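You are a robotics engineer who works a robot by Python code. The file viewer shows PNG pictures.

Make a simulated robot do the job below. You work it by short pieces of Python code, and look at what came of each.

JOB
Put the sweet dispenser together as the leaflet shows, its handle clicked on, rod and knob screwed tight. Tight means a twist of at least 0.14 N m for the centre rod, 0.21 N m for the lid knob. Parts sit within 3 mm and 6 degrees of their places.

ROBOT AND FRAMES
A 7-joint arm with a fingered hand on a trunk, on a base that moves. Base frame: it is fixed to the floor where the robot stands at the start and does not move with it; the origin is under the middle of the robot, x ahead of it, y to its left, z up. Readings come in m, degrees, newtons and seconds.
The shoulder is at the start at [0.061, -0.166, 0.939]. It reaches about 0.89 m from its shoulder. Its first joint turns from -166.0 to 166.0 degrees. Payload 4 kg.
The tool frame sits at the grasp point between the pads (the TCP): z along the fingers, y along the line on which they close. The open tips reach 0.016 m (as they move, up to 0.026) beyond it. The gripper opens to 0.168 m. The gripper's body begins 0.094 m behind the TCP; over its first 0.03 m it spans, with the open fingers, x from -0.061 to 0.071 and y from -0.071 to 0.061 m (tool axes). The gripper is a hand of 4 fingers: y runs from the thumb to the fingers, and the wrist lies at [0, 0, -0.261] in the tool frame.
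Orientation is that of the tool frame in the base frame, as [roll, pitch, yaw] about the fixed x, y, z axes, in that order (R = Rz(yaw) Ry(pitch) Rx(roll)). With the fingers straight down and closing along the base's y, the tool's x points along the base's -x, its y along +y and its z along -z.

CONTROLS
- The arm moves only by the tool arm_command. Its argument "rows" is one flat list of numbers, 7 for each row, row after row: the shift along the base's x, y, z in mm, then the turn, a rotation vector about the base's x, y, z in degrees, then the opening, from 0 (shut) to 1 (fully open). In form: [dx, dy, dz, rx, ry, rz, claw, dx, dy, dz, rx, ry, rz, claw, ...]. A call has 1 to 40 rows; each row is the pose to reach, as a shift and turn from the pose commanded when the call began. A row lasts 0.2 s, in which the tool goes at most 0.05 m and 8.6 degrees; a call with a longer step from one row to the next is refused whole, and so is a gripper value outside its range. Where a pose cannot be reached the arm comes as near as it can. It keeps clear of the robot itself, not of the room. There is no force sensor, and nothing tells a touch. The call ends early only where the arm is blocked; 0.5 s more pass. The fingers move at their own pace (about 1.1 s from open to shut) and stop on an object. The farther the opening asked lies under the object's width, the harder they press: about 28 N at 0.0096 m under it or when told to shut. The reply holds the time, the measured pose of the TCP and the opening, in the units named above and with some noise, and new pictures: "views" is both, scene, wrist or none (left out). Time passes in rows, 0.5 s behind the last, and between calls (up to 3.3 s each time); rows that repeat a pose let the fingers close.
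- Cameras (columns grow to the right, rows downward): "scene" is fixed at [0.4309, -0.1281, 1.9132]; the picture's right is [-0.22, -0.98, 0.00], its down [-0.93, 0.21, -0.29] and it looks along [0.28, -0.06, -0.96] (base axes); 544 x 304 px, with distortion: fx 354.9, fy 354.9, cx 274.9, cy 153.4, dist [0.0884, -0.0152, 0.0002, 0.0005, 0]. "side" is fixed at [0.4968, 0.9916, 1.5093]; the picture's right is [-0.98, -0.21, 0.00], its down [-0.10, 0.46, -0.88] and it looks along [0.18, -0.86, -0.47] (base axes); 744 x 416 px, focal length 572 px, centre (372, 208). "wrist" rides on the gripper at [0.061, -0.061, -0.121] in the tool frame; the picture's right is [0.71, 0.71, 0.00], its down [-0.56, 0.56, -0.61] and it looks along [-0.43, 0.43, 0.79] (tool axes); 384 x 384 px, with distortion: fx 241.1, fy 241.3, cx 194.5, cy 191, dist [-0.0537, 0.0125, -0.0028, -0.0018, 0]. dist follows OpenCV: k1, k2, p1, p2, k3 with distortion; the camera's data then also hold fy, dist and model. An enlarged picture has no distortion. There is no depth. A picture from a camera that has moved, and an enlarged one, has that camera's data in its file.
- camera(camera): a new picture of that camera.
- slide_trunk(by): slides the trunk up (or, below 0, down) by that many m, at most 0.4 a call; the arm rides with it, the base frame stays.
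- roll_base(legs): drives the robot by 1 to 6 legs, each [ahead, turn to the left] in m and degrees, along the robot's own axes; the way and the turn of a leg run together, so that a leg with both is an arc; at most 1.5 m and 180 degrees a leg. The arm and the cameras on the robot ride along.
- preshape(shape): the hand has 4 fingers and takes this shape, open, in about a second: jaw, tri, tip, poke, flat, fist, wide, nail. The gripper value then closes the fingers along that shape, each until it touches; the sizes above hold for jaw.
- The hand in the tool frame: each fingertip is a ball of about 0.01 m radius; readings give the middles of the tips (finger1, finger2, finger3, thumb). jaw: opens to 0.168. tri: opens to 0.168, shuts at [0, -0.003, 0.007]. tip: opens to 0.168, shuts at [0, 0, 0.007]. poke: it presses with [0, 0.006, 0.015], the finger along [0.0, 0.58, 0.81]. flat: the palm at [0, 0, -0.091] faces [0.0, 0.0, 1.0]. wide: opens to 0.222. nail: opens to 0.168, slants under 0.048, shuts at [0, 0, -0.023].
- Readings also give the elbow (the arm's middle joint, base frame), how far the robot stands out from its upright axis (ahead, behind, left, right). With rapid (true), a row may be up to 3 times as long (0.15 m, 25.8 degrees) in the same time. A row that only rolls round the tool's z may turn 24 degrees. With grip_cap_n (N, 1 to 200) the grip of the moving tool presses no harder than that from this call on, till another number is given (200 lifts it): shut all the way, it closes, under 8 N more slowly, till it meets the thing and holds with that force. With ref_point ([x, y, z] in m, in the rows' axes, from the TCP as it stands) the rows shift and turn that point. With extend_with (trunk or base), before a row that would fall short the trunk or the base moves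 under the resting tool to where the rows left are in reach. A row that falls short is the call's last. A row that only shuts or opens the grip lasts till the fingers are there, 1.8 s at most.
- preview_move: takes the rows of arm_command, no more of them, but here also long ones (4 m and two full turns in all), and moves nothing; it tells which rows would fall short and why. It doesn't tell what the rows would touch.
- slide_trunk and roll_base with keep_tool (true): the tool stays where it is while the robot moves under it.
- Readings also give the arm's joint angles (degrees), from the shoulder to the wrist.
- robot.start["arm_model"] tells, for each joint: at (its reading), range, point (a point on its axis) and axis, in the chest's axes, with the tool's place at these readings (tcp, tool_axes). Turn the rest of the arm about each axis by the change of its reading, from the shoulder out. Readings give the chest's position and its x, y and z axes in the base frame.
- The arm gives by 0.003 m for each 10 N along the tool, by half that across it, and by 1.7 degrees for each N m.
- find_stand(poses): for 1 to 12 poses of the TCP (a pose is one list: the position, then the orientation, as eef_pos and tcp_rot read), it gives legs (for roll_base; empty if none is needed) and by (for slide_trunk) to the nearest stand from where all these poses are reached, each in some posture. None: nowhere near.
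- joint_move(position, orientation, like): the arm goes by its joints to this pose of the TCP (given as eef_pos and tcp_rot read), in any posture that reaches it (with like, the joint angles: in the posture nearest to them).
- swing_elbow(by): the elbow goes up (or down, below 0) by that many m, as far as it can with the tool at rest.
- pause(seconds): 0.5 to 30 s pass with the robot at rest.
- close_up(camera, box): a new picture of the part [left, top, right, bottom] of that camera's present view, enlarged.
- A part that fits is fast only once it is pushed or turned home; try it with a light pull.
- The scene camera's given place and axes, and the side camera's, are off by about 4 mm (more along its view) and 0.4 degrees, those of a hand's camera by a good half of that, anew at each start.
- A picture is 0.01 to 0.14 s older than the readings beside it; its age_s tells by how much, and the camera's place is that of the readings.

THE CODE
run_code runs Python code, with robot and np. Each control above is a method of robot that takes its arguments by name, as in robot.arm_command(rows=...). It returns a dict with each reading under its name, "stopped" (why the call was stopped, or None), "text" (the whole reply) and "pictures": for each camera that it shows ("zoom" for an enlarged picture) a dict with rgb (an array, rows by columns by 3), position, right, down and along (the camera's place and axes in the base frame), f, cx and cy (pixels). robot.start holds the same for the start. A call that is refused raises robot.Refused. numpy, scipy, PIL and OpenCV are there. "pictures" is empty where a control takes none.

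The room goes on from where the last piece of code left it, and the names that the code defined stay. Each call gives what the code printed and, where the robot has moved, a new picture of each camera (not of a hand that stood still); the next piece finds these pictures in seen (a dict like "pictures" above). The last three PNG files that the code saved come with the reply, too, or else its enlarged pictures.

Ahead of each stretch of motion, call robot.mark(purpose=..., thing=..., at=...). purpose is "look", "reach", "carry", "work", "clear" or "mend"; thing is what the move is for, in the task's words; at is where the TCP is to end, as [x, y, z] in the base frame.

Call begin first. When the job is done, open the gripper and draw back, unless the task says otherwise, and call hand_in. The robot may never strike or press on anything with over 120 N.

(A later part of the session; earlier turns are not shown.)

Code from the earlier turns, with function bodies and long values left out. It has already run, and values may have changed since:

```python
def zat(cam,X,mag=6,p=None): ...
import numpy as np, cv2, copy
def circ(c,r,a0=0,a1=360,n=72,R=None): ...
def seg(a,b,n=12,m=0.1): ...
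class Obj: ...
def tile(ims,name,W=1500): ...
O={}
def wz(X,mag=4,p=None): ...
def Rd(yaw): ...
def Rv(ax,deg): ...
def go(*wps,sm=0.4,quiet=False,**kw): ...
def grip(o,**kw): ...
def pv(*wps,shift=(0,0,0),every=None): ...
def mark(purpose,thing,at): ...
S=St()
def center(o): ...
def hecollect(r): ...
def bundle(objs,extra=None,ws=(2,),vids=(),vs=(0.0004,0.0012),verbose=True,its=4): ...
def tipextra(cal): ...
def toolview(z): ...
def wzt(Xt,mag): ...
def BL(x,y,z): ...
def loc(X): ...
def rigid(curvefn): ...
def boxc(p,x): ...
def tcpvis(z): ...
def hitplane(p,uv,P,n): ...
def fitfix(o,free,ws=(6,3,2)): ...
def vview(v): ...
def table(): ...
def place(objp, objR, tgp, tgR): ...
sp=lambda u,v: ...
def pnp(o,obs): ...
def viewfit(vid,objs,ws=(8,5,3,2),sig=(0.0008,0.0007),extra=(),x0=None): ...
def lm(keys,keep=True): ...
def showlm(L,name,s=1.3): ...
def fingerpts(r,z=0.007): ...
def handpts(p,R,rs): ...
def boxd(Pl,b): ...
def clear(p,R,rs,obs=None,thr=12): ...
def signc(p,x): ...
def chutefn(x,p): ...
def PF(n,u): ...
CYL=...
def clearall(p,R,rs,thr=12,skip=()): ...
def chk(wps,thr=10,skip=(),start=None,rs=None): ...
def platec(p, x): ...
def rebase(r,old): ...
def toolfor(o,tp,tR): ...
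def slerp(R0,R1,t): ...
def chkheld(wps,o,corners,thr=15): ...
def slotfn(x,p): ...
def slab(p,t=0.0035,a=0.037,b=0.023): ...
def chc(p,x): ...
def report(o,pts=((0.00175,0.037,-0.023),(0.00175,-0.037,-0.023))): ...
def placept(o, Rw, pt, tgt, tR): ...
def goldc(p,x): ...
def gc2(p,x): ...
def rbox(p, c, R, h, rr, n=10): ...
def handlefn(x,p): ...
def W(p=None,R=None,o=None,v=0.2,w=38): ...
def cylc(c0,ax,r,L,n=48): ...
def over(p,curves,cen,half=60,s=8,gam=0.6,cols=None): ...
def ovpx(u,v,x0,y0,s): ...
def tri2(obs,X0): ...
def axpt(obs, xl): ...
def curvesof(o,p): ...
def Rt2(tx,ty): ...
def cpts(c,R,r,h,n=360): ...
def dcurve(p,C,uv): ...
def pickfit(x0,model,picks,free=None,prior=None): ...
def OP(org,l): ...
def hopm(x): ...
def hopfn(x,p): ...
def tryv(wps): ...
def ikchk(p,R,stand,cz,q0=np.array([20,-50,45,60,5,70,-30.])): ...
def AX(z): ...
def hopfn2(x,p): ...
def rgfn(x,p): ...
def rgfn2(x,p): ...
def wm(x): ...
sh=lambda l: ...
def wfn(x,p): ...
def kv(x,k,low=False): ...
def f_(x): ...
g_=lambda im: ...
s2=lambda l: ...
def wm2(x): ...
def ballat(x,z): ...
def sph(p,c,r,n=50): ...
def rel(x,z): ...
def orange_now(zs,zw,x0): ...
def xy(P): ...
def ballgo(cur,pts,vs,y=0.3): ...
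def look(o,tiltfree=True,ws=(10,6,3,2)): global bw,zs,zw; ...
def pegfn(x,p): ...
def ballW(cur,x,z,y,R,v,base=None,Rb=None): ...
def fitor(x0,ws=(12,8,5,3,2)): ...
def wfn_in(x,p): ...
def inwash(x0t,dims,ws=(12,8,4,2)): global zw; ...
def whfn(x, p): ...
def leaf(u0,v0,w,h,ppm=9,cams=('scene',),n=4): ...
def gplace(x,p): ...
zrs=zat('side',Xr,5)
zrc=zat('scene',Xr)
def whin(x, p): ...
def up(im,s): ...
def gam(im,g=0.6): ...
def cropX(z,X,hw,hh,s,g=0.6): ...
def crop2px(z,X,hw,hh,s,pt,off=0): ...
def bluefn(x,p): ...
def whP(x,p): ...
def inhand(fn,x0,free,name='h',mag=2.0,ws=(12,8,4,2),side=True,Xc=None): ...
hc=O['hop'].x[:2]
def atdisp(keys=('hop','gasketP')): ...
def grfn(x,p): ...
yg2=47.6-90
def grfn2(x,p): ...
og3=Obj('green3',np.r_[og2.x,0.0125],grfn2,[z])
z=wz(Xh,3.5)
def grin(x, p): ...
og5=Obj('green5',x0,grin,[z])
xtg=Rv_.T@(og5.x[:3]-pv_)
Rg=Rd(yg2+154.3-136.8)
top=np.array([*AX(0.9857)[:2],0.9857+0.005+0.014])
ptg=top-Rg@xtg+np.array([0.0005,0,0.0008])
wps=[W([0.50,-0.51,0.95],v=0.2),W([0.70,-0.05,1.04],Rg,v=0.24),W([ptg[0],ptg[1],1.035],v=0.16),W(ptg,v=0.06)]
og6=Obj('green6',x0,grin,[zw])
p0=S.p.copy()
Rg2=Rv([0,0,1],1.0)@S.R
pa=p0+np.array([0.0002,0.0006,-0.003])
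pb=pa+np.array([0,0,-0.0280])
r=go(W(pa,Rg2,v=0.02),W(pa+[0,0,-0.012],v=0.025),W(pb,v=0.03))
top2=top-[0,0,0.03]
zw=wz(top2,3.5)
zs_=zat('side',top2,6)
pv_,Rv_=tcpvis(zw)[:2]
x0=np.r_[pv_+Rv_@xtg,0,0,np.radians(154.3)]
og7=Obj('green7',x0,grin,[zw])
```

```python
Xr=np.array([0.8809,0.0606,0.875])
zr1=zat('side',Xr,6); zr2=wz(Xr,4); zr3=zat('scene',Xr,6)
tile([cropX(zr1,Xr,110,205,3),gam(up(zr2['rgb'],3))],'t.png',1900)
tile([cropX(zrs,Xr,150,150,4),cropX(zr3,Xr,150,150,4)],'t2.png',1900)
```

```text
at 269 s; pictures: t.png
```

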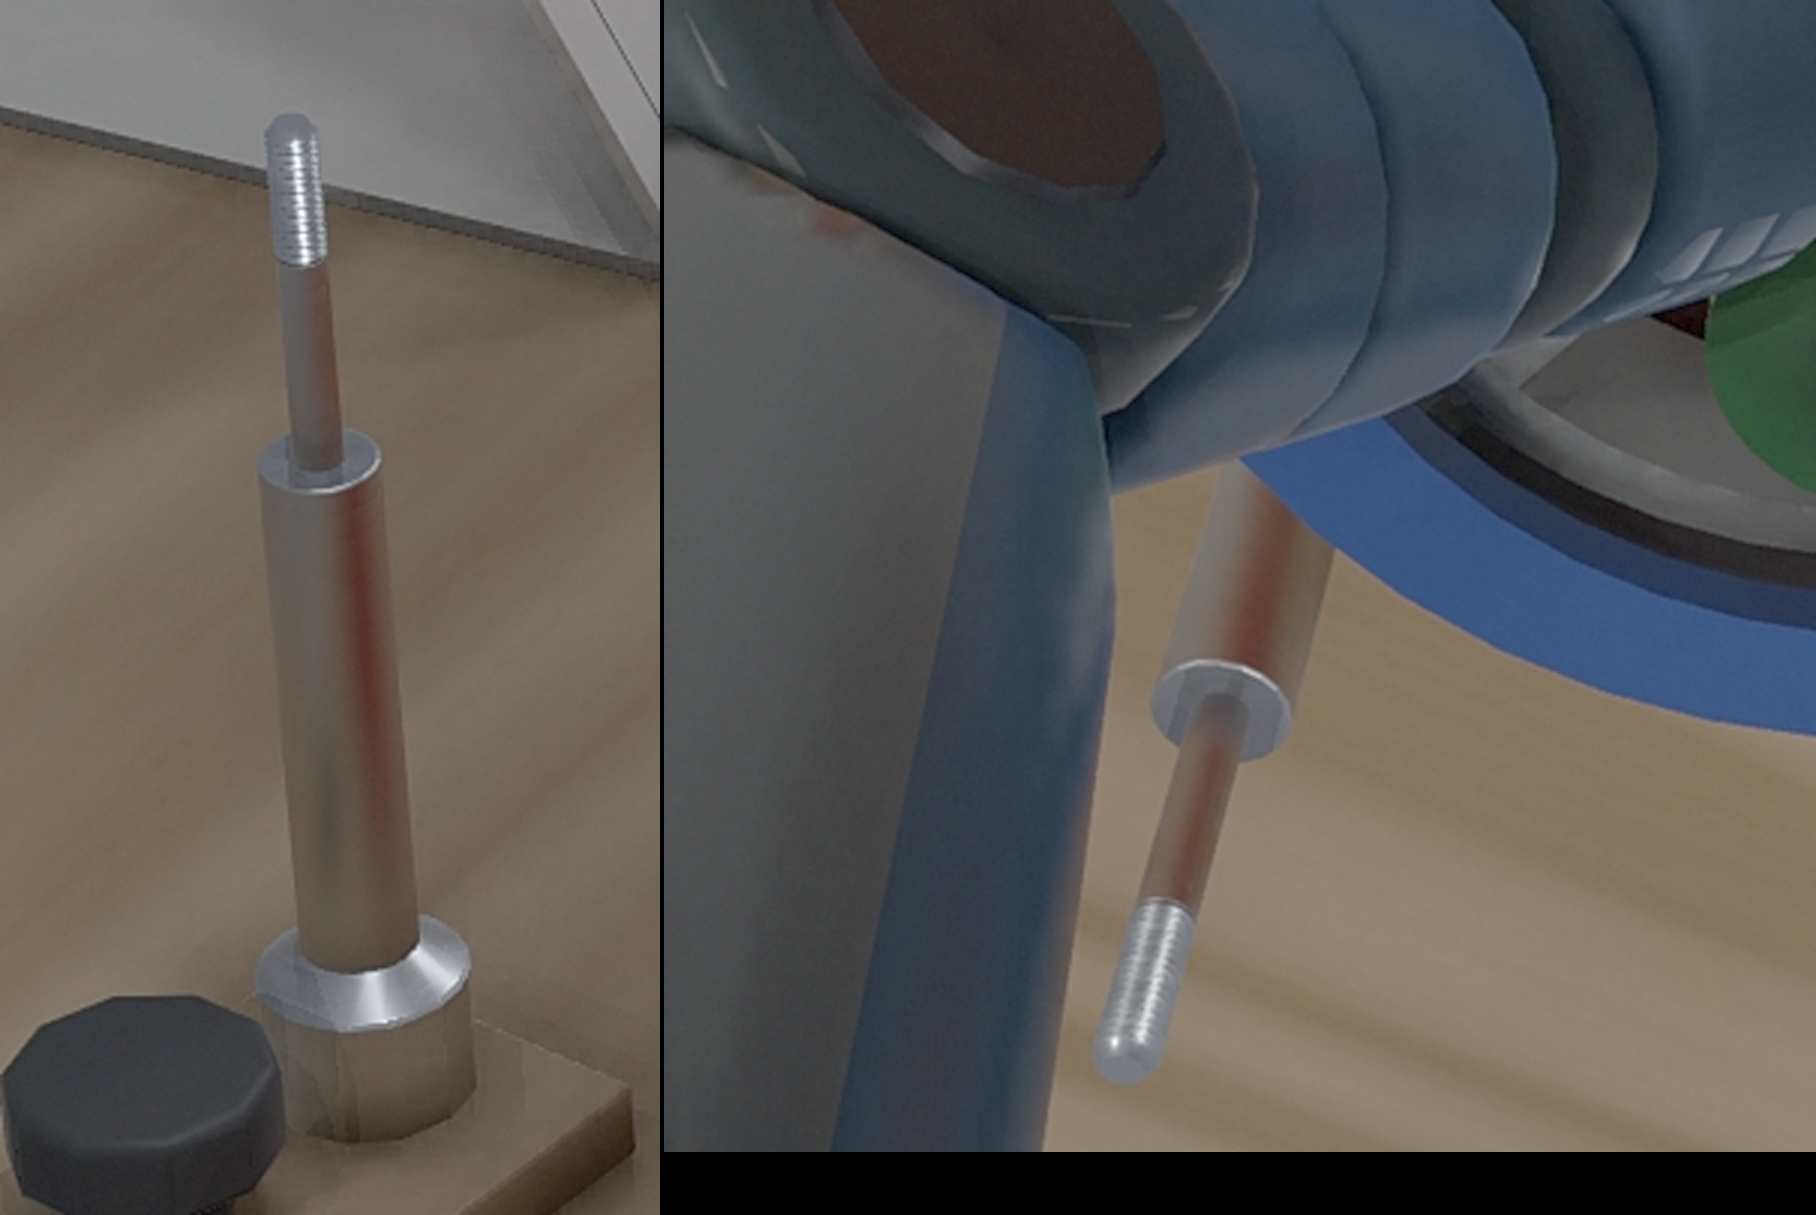

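```python
def sil(c0,c1,r,p,n=12):
    ax=(c1-c0)/np.linalg.norm(c1-c0); d=np.array(p['position'])-(c0+c1)/2; d-=ax*(d@ax); D=np.linalg.norm(d); d/=D
    s=np.cross(ax,d); ca=r/D; sa=np.sqrt(1-ca*ca)
    return [seg(c0+r*(ca*d+k*sa*s),c1+r*(ca*d+k*sa*s),n=n,m=0.03) for k in (-1,1)]
def rodfn(x,p):
    # x: shoulder centre, tilts, body r, thin r, thin length
    c=np.array(x[:3]); R=Rt2(x[3],x[4]); ez=R[:,2]
    dv=R.T@(np.array(p['position'])-c); az=np.degrees(np.arctan2(dv[1],dv[0]))
    lo=p.get('rodlo',0.06)
    L=sil(c-ez*lo,c-ez*0.002,x[5],p,n=20)+sil(c+ez*0.008,c+ez*0.024,x[6],p,n=8)+sil(c+ez*0.028,c+ez*0.041,x[7],p,n=6)
    L+=[circ(c,x[5],az+95,az+140,5,R=R),circ(c,x[5],az-140,az-95,5,R=R)]
    return L
zr2['rodlo']=0.018
orod=Obj('rod',np.array([0.8809,0.0606,0.894,0,0,0.007,0.003,0.003]),rodfn,[zr1,zrs])
fitfix(orod,[0,1,2,3,4,5,6,7],ws=(6,4,2))
c=orod.x[:3]
ex=lambda z:[np.array([c+[0,0,h] for h in (0.045,0.04,-0.066,-0.07,-0.0854)])]+[cpts_ for cpts_ in [circ(c+[0,0,-0.0705],0.0125,n=24)[0],circ(c+[0,0,-0.0854],0.0125,n=24)[0]]]
tile([over(zr1,curvesof(orod,zr1)+ex(zr1),c-[0,0,0.02],190,3),over(zrs,curvesof(orod,zrs)+ex(zrs),c-[0,0,0.02],90,6)],'t.png',2300)
```

```text
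rod [0.5764 0.797  1.3816 0.0536 0.0236 0.0014 0.0006 0.0014] ['side 0.23px 20/78', 'side 0.29px 19/78']
crop origin 196 192 scale 3
crop origin 293 263 scale 6
at 269 s; pictures: none, as the robot has not moved
```

```python
print(zrs['cam'],zrc['cam'])
orod=Obj('rod',np.array([0.8809,0.0606,0.894,0,0,0.007,0.003,0.003]),rodfn,[zr1,zrc])
fitfix(orod,[0,1,2,3,4,5,6,7],ws=(6,4,2))
c=orod.x[:3]
tile([over(zr1,curvesof(orod,zr1)+ex(zr1),c-[0,0,0.02],190,2),over(zrc,curvesof(orod,zrc)+ex(zrc),c-[0,0,0.02],90,5)],'t.png',1900)
```

```text
side scene
rod [ 0.8807  0.0612  0.8949 -0.0006  0.      0.0069  0.0028  0.0029] ['side 0.15px 78/78', 'scene 0.13px 72/78']
crop origin 180 12 scale 2
crop origin 173 79 scale 5
at 269 s; pictures: t.png
```

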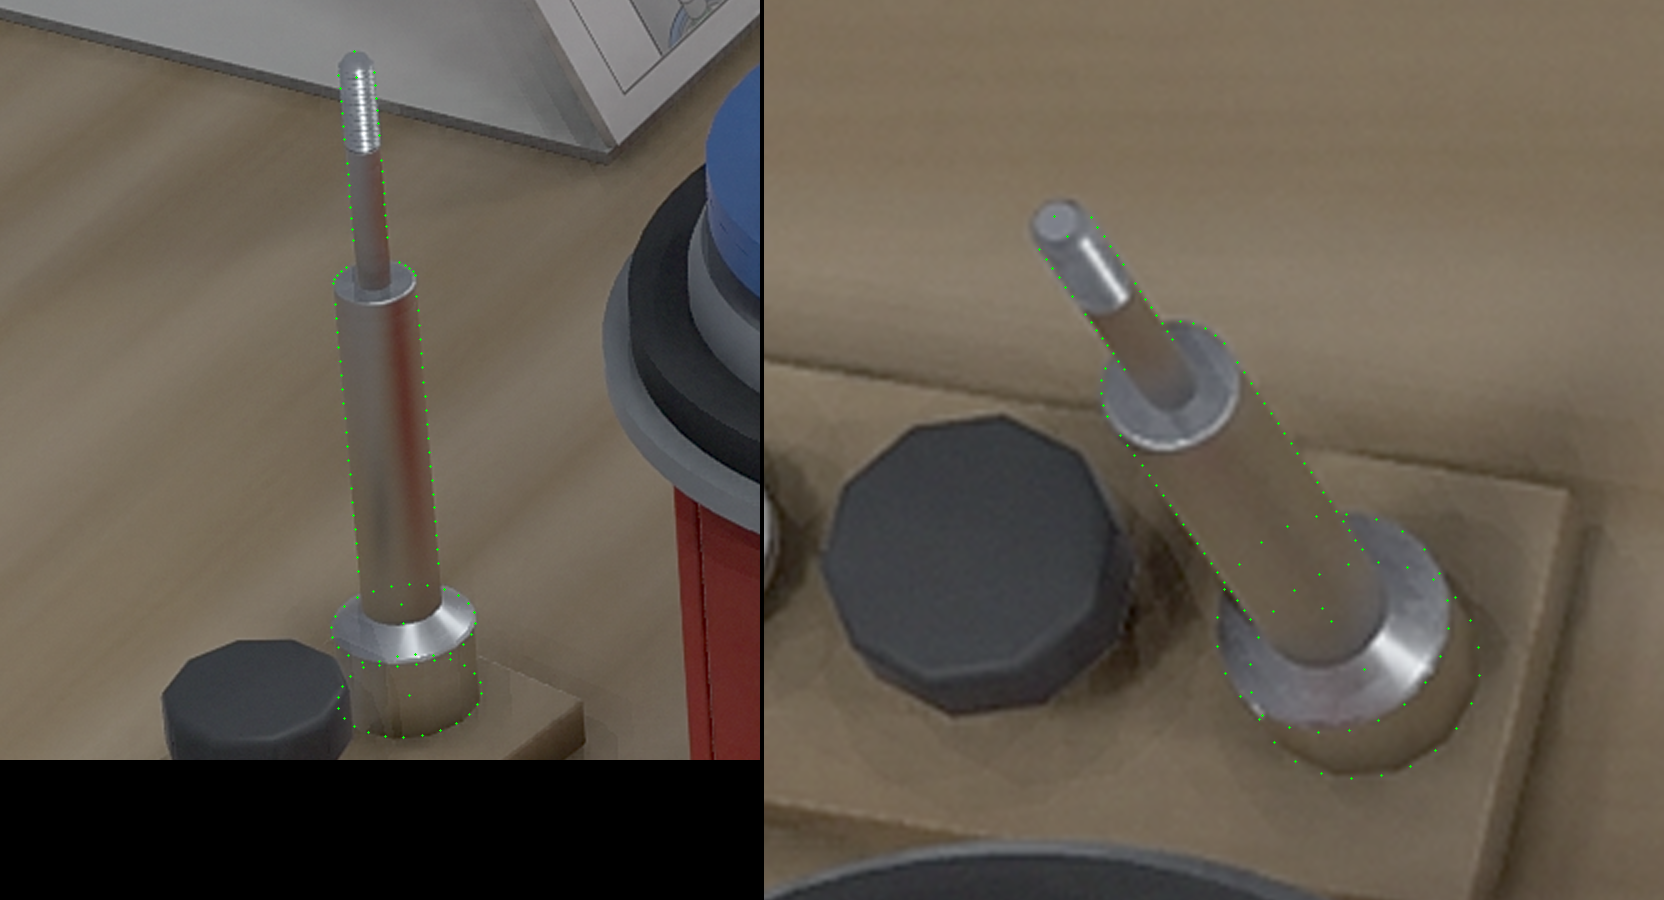

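```python
O['rod']=orod
CYL['blueP']=(0.7576,0.0893,0.051,0.955)
CYL['tab']=(0.7576-0.038,0.0893-0.003,0.013,0.969)
rc=orod.x[:3].copy()
sv=(S.p.copy(),S.R.copy(),S.o)
for yr in (29,32,35,38,41):
    print(yr); chk([W([rc[0],rc[1],0.889],Rd(yr),o=0.04)],thr=25,skip=('crod','crodfoot'),start=None,rs=[0.124,0.03,0.124,0.03]) if False else None
    S.p=np.array([rc[0],rc[1],0.95]); S.R=Rd(yr); S.o=0.04
    chk([W([rc[0],rc[1],0.889],Rd(yr),o=0.04)],thr=25,skip=('crod','crodfoot'),rs=[0.124,0.03,0.124,0.03])
    chk([W([rc[0],rc[1],0.889],Rd(yr),o=0.04)],thr=25,skip=('crod','crodfoot'),rs=[0.10,0.014,0.10,0.014])
S.p,S.R,S.o=sv
```

```text
29
clearance {'f1-hopA': (3.6, 4), 'f1-gasket': (7.1, 3), 'f1-blueP': (21.2, 2), 'f1-hopB': (20.1, 3), 'f2-hopA': (16.9, 4), 'f2-gasket': (19.4, 4), 'f1-wallR': (17.5, 4)} rows 4
clearance {'f1-hopA': (3.6, 3), 'f1-hopB': (20.1, 2), 'f1-gasket': (7.1, 2), 'f1-blueP': (21.2, 1), 'f1-wallR': (11.8, 4), 'f2-hopA': (20.0, 4), 'f2-gasket': (23.0, 4)} rows 4
32
clearance {'f1-hopA': (8.6, 4), 'f1-gasket': (11.9, 4), 'f2-hopA': (14.0, 4), 'f2-gasket': (16.3, 4), 'f1-wallR': (21.5, 4), 'f1-hopB': (24.9, 3)} rows 4
clearance {'f1-hopA': (8.4, 3), 'f1-gasket': (11.9, 2), 'f1-wallR': (15.6, 4), 'f1-hopB': (24.9, 2), 'f2-hopA': (17.6, 4), 'f2-gasket': (20.6, 4)} rows 4
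35
clearance {'f1-hopA': (13.6, 4), 'f1-gasket': (16.6, 4), 'f2-hopA': (11.1, 4), 'f2-gasket': (13.2, 4)} rows 4
clearance {'f1-hopA': (13.0, 3), 'f1-gasket': (16.5, 3), 'f1-wallR': (19.4, 4), 'f2-hopA': (15.3, 4), 'f2-gasket': (18.2, 4)} rows 4
38
clearance {'f2-hopA': (8.4, 4), 'f2-gasket': (10.2, 4), 'f1-hopA': (18.2, 4), 'f1-gasket': (21.1, 4), 'f2-blueP': (24.3, 3), 'f2-hopB': (23.2, 3)} rows 4
clearance {'f1-hopA': (17.3, 4), 'f1-gasket': (20.7, 3), 'f2-gasket': (15.9, 4), 'f2-hopA': (13.1, 4), 'f1-wallR': (23.1, 4)} rows 4
41
clearance {'f2-hopA': (5.7, 4), 'f2-gasket': (7.2, 4), 'f2-blueP': (21.4, 3), 'f2-hopB': (20.2, 3), 'f1-hopA': (22.8, 4)} rows 4
clearance {'f1-hopA': (21.4, 4), 'f2-hopA': (11.0, 4), 'f2-gasket': (13.7, 4), 'f1-gasket': (24.8, 4)} rows 4
at 269 s; pictures: none, as the robot has not moved
```

```python
mark('clear','green stirrer',[0.756,0.09,1.015])
r=grip(0.036,grip_cap_n=20)
p0=S.p.copy()
mark('reach','centre rod',[rc[0],rc[1],0.890])
wps=[W([p0[0],p0[1],1.016],o=0.042,v=0.12),W([0.85,0.068,1.018],Rd(25),o=0.044,v=0.15),W([rc[0]+0.0005,rc[1],0.985],Rd(35),v=0.12),W([rc[0]+0.0005,rc[1],0.925],v=0.1)]
print(pv(*wps)); chk(wps,thr=12,rs=[0.124,0.03,0.124,0.03])
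```

```text
t 269.9 stop None tcp [0.7533 0.0911 0.9806] err mm [-2.4  1.5 -0.2] deg [ 0.01 -0.22 -0.3 ] open 0.0359
  q [67.7, -102.0, 17.4, 100.5, 0.4, 61.8, -45.2] chest [0.311, 0.1322, 1.1041] tips [[123.3, 0.1, -11.3], [0.0, 28.2, 6.9], [-122.6, 0.4, -12.2], [-0.2, -27.2, 6.9]]
every row is in reach
clearance {} rows 15
at 270 s; pictures: scene, wrist, side
```

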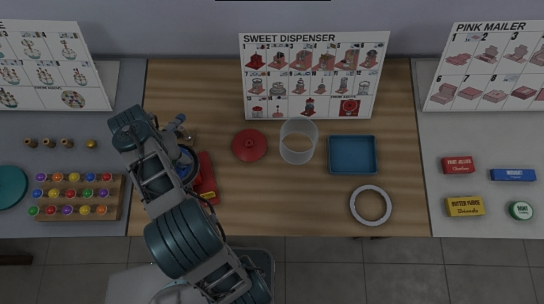

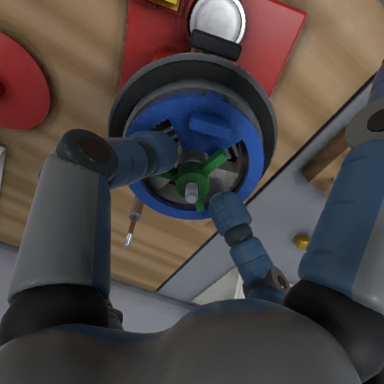

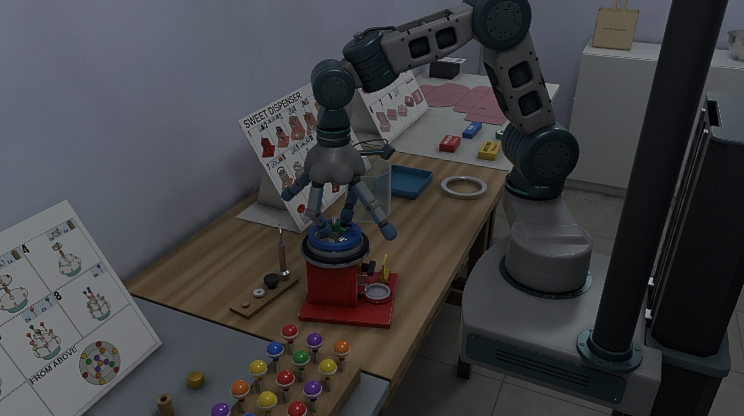

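```python
r=go(*wps); hecollect(r)
Xr2=rc+[0,0,0.0]
zw=wz(rc-[0,0,0.01],2.2); zs_=zat('side',rc,6)
viewfit(S.n,[],extra=[(orod,zw)])
zg_=zat('side',[0.7584,0.0891,0.97],6)
ogp=Obj('greenP',np.r_[0.7584,0.0891,0.9747,0,0,np.radians(154.3),og3.x[6:]],grfn2,[zg_]); fitfix(ogp,[0,2,5],ws=(6,4,2)); print(np.degrees(ogp.x[5]))
tile([over(zw,curvesof(orod,zw),rc-[0,0,0.01],190,2),over(zg_,curvesof(ogp,zg_),ogp.x[:3],130,4)],'t.png',1900)
```

```text
t 273.3 stop None tcp [0.8786 0.0619 0.9249] err mm [-2.6  0.7 -0.1] deg [ 0.2  -0.11 -0.1 ] open 0.0435
  q [54.6, -80.0, 37.4, 80.7, -0.6, 61.8, -112.3] chest [0.3106, 0.1313, 1.1005] tips [[125.0, 0.2, -13.9], [0.0, 30.7, 7.1], [-123.4, -0.2, -12.5], [0.6, -31.5, 6.6]]
view 129 [-0.45  0.47  0.09] [-0.004 -0.002  0.001] inl 71 / 78 vis-cmd [-0.55  0.03 -1.38] [ 0.27 -0.02 -0.13]
greenP [0.7585 0.0891 0.9734 0.     0.     2.7031 0.0062 0.0029 0.0279 0.0127] ['side 0.26px 75/110']
154.87589963295446
crop origin 3 2 scale 2
crop origin 240 63 scale 4
at 273 s; pictures: scene, wrist, side, t.png
```

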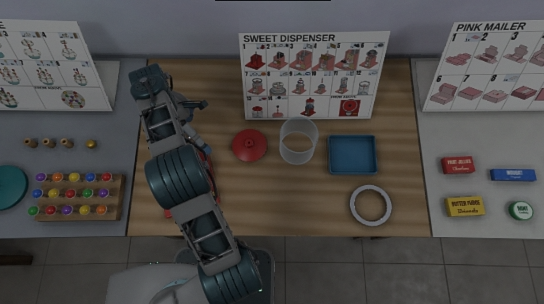

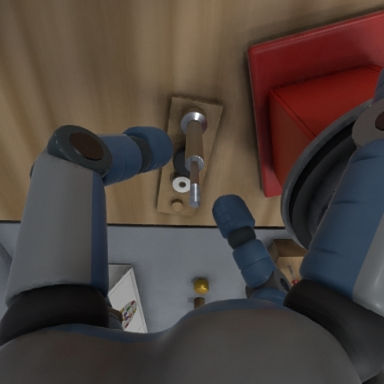

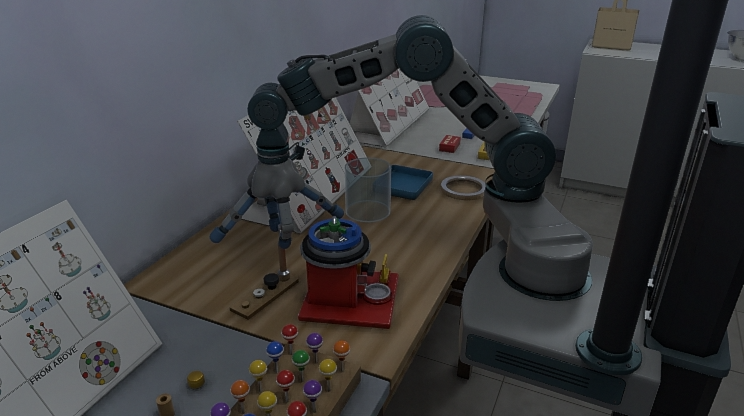

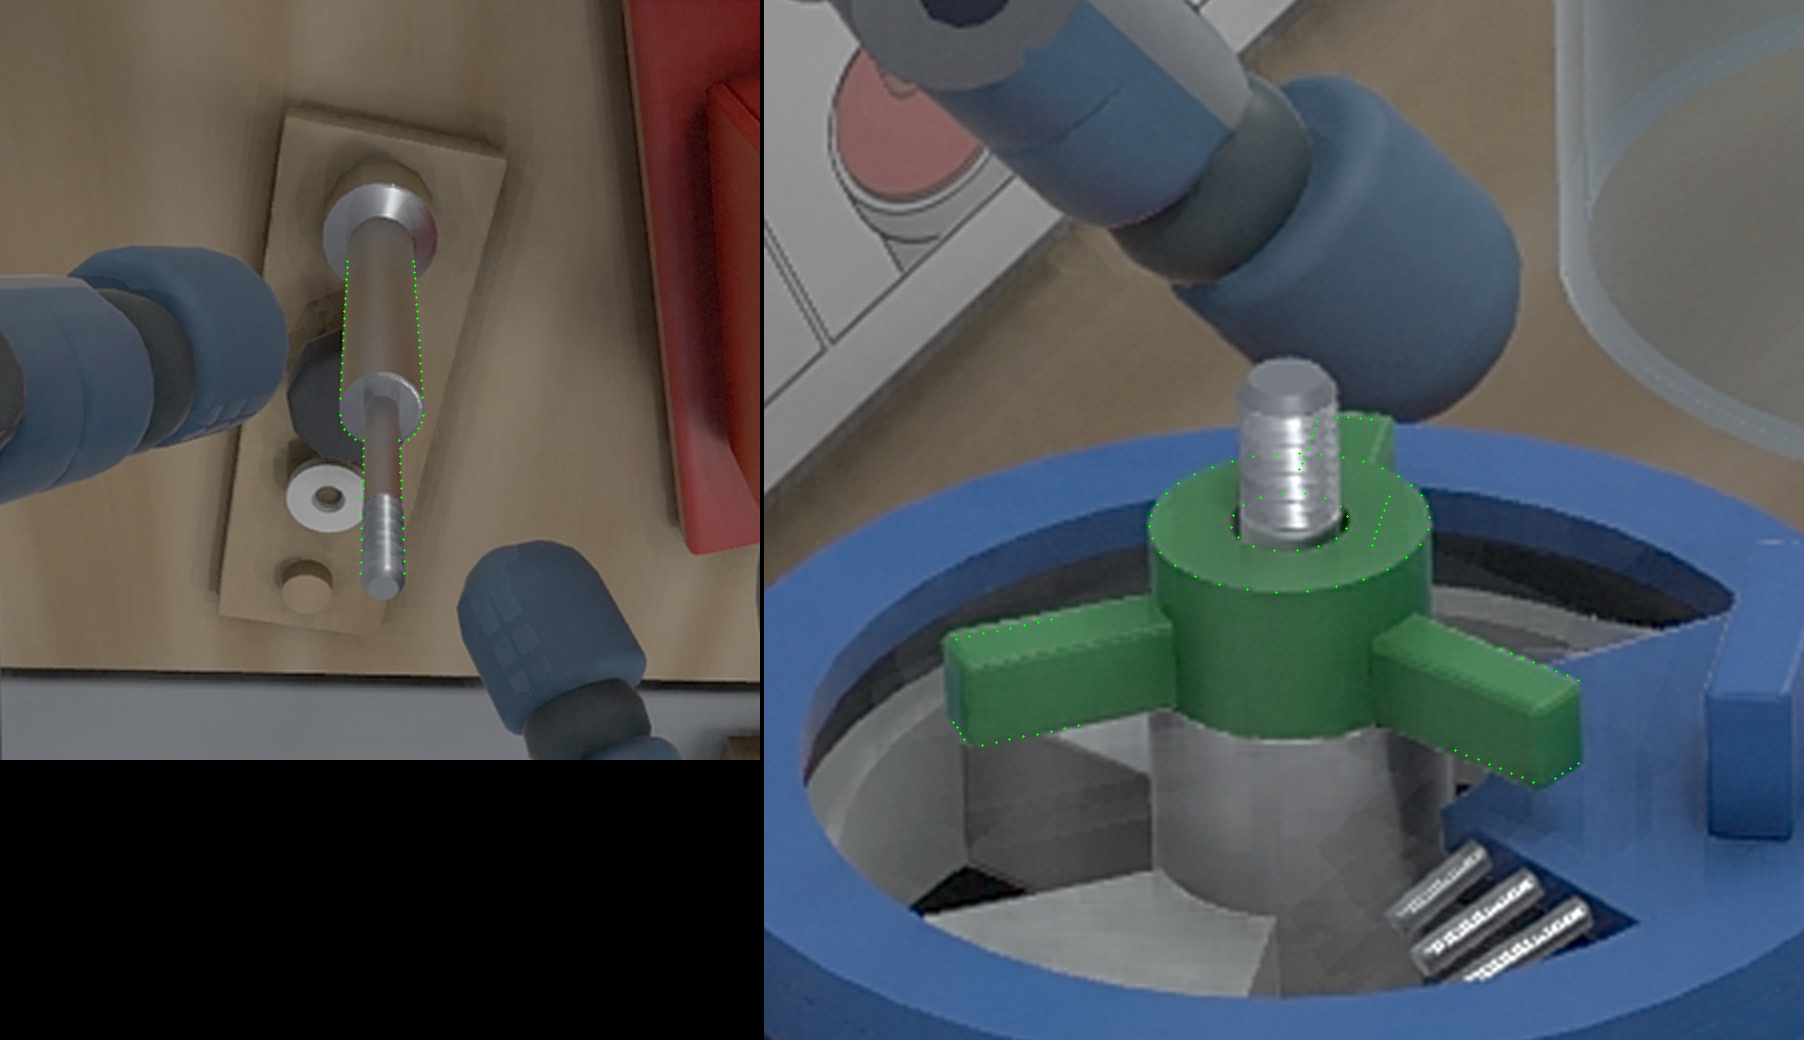

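```python
O['greenP']=ogp
r=go(W([S.p[0],S.p[1],0.8905],o=0.028,v=0.07))
zw=wz(rc-[0,0,0.01],2.0); viewfit(S.n,[],extra=[(orod,zw)])
pv_,Rv_=tcpvis(zw)[:2]; print('tool',Rv_.T@(rc-pv_)*1000)
tile([over(zw,curvesof(orod,zw),rc-[0,0,0.01],190,2)],'t.png',1900)
```

```text
t 274.7 stop None tcp [0.8781 0.0614 0.891 ] err mm [-3.1  0.2  0.5] deg [ 0.34 -0.13 -0.2 ] open 0.0299
  q [57.0, -82.5, 42.0, 80.2, -0.6, 57.6, -112.2] chest [0.3106, 0.132, 1.1027] tips [[121.0, 0.5, -10.4], [-0.2, 14.6, 3.0], [-120.8, 0.5, -9.2], [0.8, -19.3, 4.8]]
view 130 [0. 0. 0.] [0. 0. 0.] inl 21 / 78 vis-cmd [-0.99 -0.84 -0.36] [ 0.28 -0.03 -0.09]
tool [-0.9022  0.4253 -4.7357]
crop origin 1 58 scale 2
at 275 s; pictures: scene, wrist, side, t.png
```

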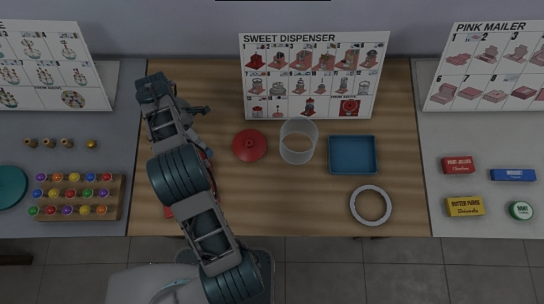

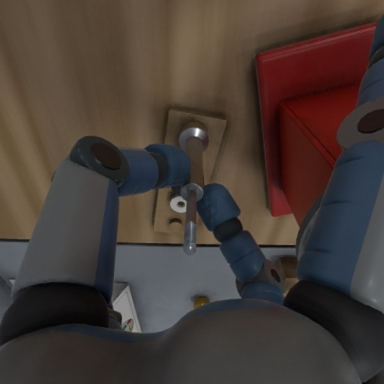

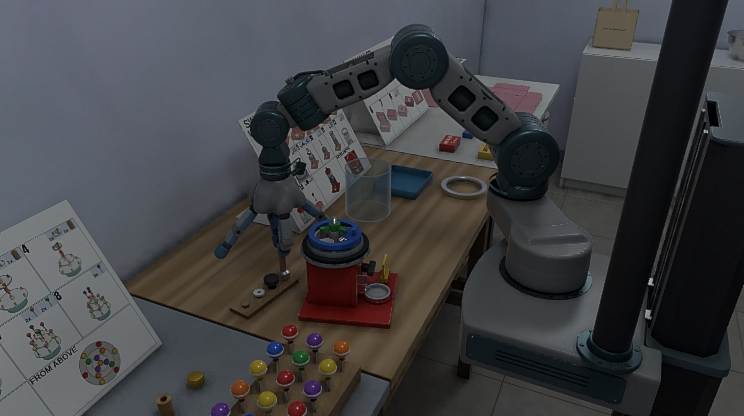

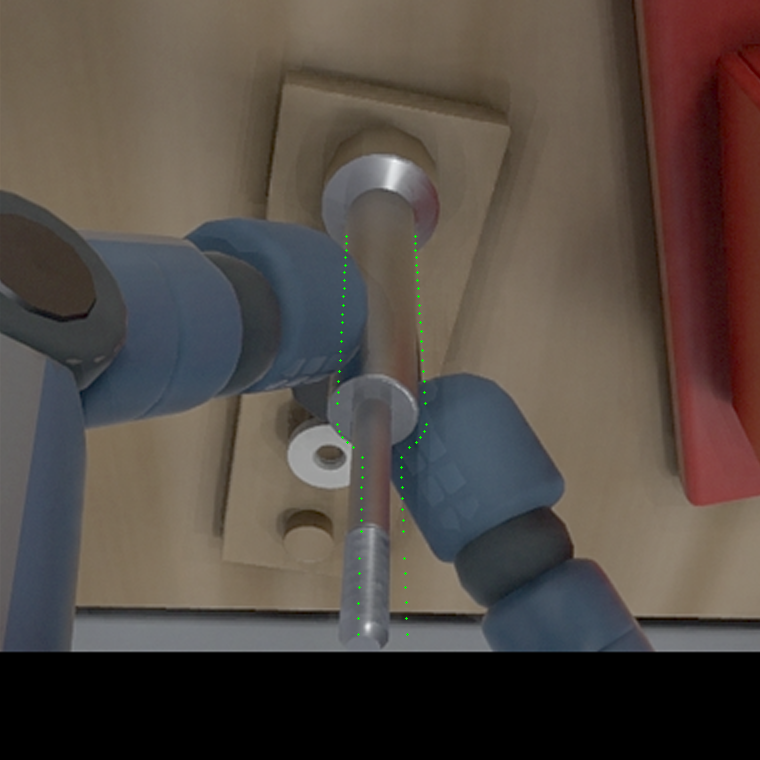

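```python
rr=robot.camera(camera='wrist'); print(rr['text'][:700])
zw=wz(rc-[0,0,0.01],2.0); zs_=zat('side',rc-[0,0,0.02],6); zs2=zat('side',rc+[0,0,0.02],3)
tile([over(zw,curvesof(orod,zw),rc-[0,0,0.01],190,2),over(zs_,curvesof(orod,zs_),rc-[0,0,0.02],200,2)],'t.png',1900)
tile([gam(up(zs2['rgb'],2))],'t2.png',1900)
```

```text
taken
crop origin 1 58 scale 2
crop origin 170 0 scale 2
at 275 s; pictures: t.png, t2.png
```

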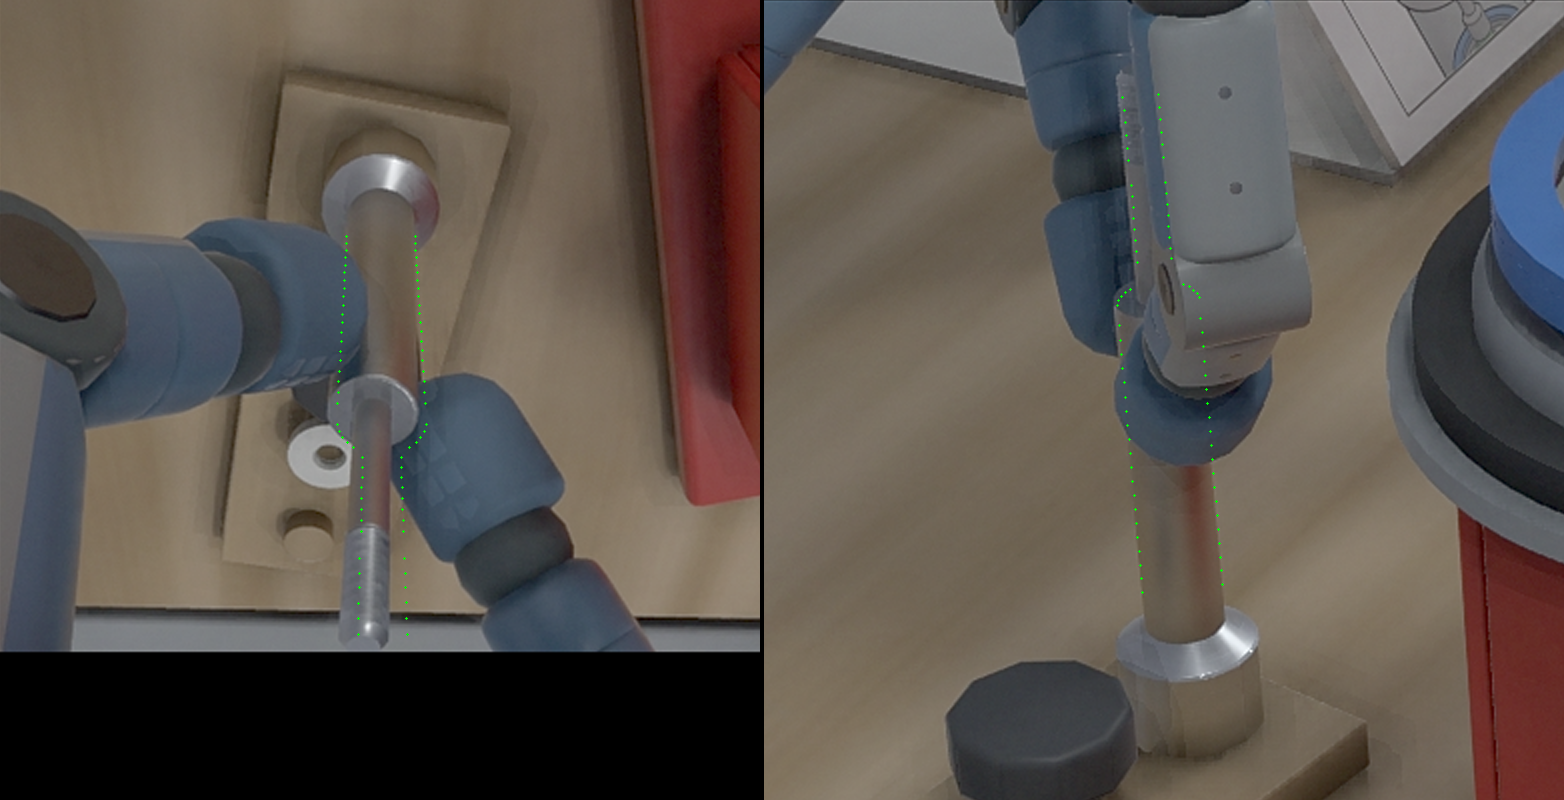

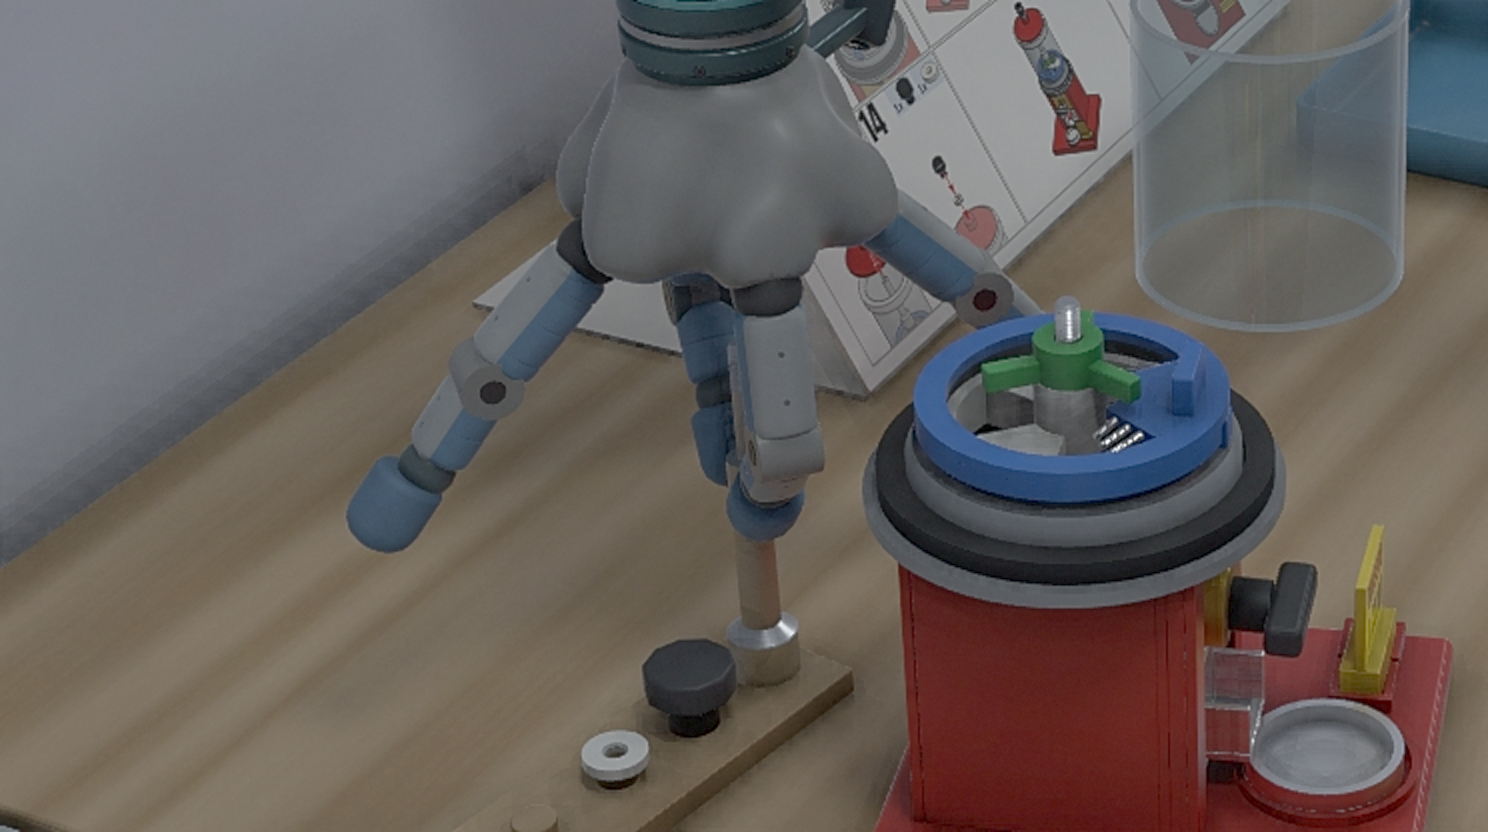

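```python
Xi=S.p+S.R@np.array([0.09,0,-0.03])
za=zat('scene',Xi,6)
tile([gam(up(za['rgb'],3))],'t.png',1900)
print(Xi, np.linalg.norm(Xi[:2]-hc))
```

```text
[0.8075 0.0096 0.9205] 0.09396413516584658
at 275 s; pictures: t.png
```

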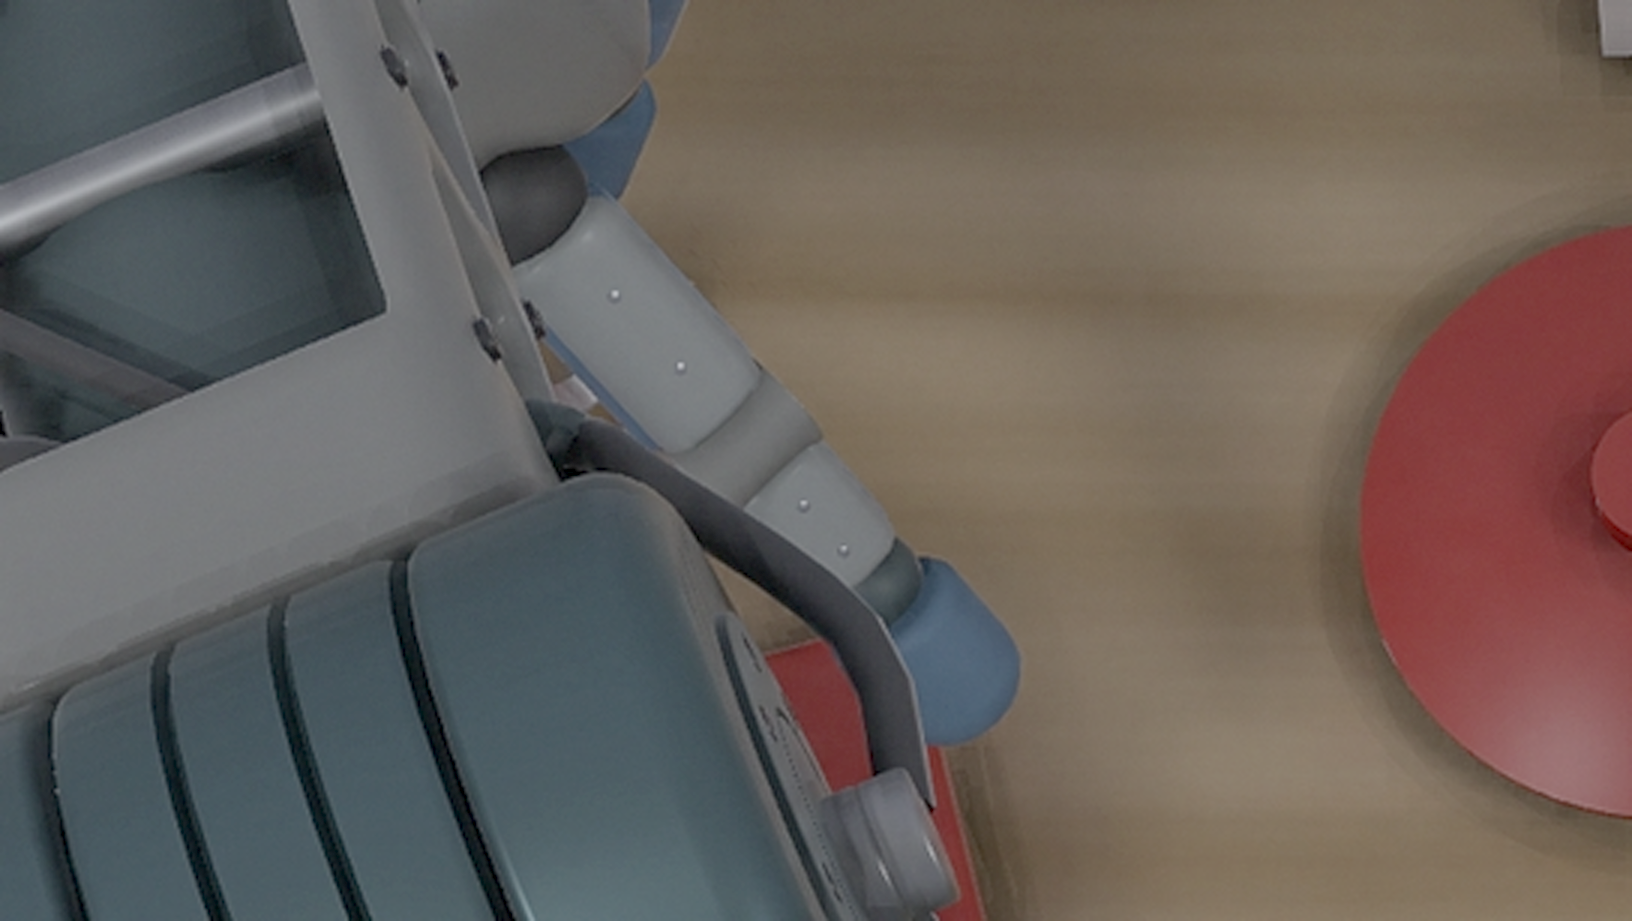

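```python
mark('mend','centre rod',list(S.p))
r=grip(0.036,grip_cap_n=200)
zw=wz(rc-[0,0,0.01],2.0); viewfit(S.n,[],extra=[(orod,zw)])
pv_,Rv_=tcpvis(zw)[:2]; print('tool',Rv_.T@(rc-pv_)*1000)
tile([over(zw,curvesof(orod,zw),rc-[0,0,0.01],190,2)],'t.png',1900)
```

```text
t 275.4 stop None tcp [0.8783 0.0612 0.8909] err mm [-2.9 -0.   0.4] deg [ 0.34 -0.13 -0.2 ] open 0.0352
  q [57.0, -82.5, 42.1, 80.2, -0.6, 57.5, -112.2] chest [0.3106, 0.132, 1.1027] tips [[123.7, 0.4, -12.8], [0.1, 28.1, 6.1], [-123.9, 0.5, -13.5], [0.1, -27.7, 6.6]]
view 131 [0. 0. 0.] [0. 0. 0.] inl 3 / 78 vis-cmd [-0.95 -0.95 -0.26] [ 0.27 -0.04 -0.11]
tool [-0.9297  0.5342 -4.6338]
crop origin 1 58 scale 2
at 275 s; pictures: scene, wrist, side, t.png
```

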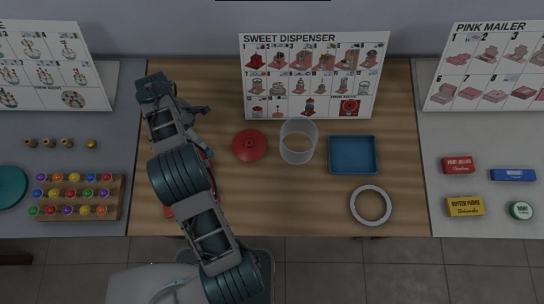

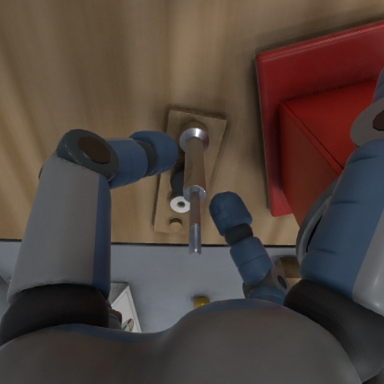

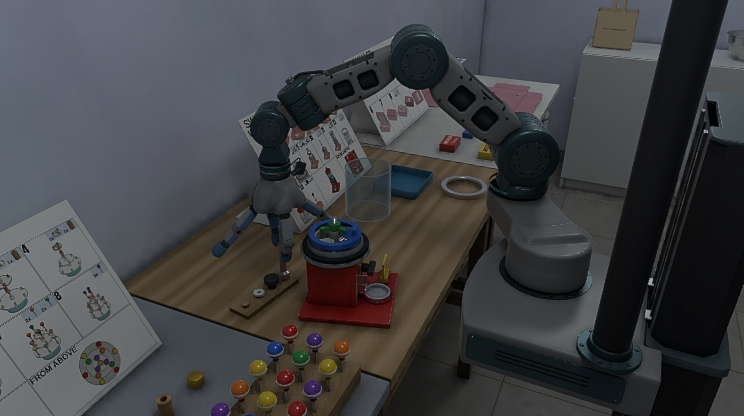

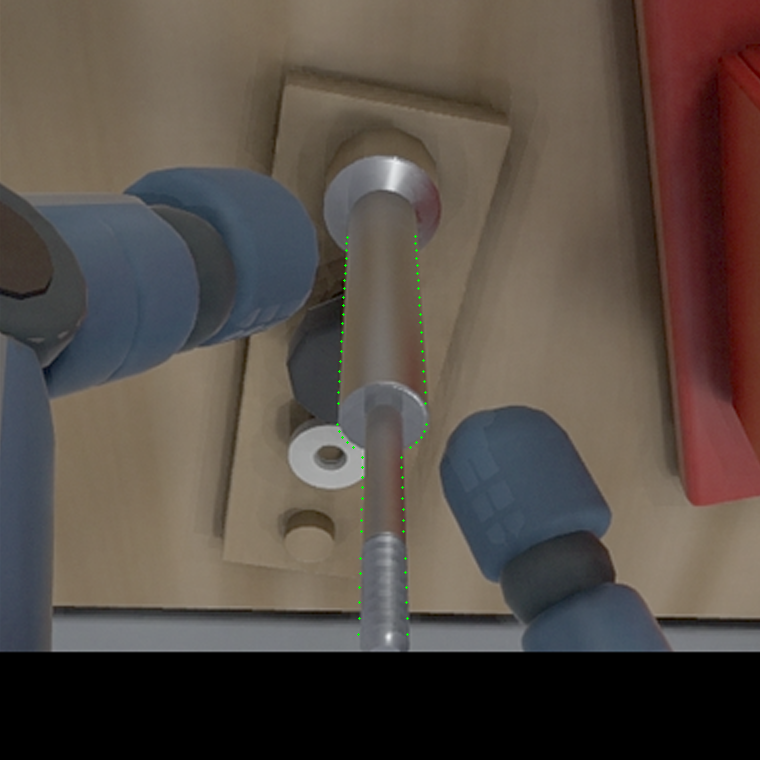

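```python
def rodtool(x0=None,mag=1.8,free=(0,1,2,3,4),lo=0.06):
    zw=wzt(np.array([0,0,0.012]),mag); zw['rodlo']=lo
    pv_,Rv_=tcpvis(zw)[:2]
    x=orod.x.copy(); x[:3]=pv_+Rv_@(np.array([-0.0008,0.0005,-0.0046]) if x0 is None else x0)
    o=Obj('rodh',x,rodfn2,[zw]); fitfix(o,list(free),ws=(10,6,3,2))
    ez=Rt2(o.x[3],o.x[4])[:,2]
    xt=Rv_.T@(o.x[:3]-pv_); et=Rv_.T@ez
    print('shoulder tool',(xt*1000).round(2),'axis tool',et.round(4))
    return o,zw,xt,et
def rodfn2(x,p):
    c=np.array(x[:3]); R=Rt2(x[3],x[4]); ez=R[:,2]
    dv=R.T@(np.array(p['position'])-c); az=np.degrees(np.arctan2(dv[1],dv[0]))
    L=sil(c-ez*0.06,c-ez*0.002,x[5],p,n=20)+sil(c+ez*0.008,c+ez*0.024,x[6],p,n=8)+sil(c+ez*0.028,c+ez*0.041,x[7],p,n=6)
    L+=[circ(c,x[5],az+95,az+140,5,R=R),circ(c,x[5],az-140,az-95,5,R=R),circ(c,x[5],az-70,az+70,12,R=R)]
    L+=[circ(c-ez*0.0705,0.01215,az-110,az+110,20,R=R),circ(c-ez*0.0857,0.01215,az-55,az+55,10,R=R)]
    return L
o_,zw,xt,et=rodtool()
tile([over(zw,curvesof(o_,zw),S.p+S.R@np.array([0,0,0.012]),190,3)],'t.png',1900)
```

```text
rodh [ 0.8802  0.0599  0.896   0.0054 -0.001   0.0069  0.0028  0.0029] ['wrist 0.14px 112/120']
shoulder tool [ 0.23 -0.3  -5.8 ] axis tool [ 0.0007 -0.0003 -1.    ]
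crop origin 0 4 scale 3
at 275 s; pictures: t.png
```

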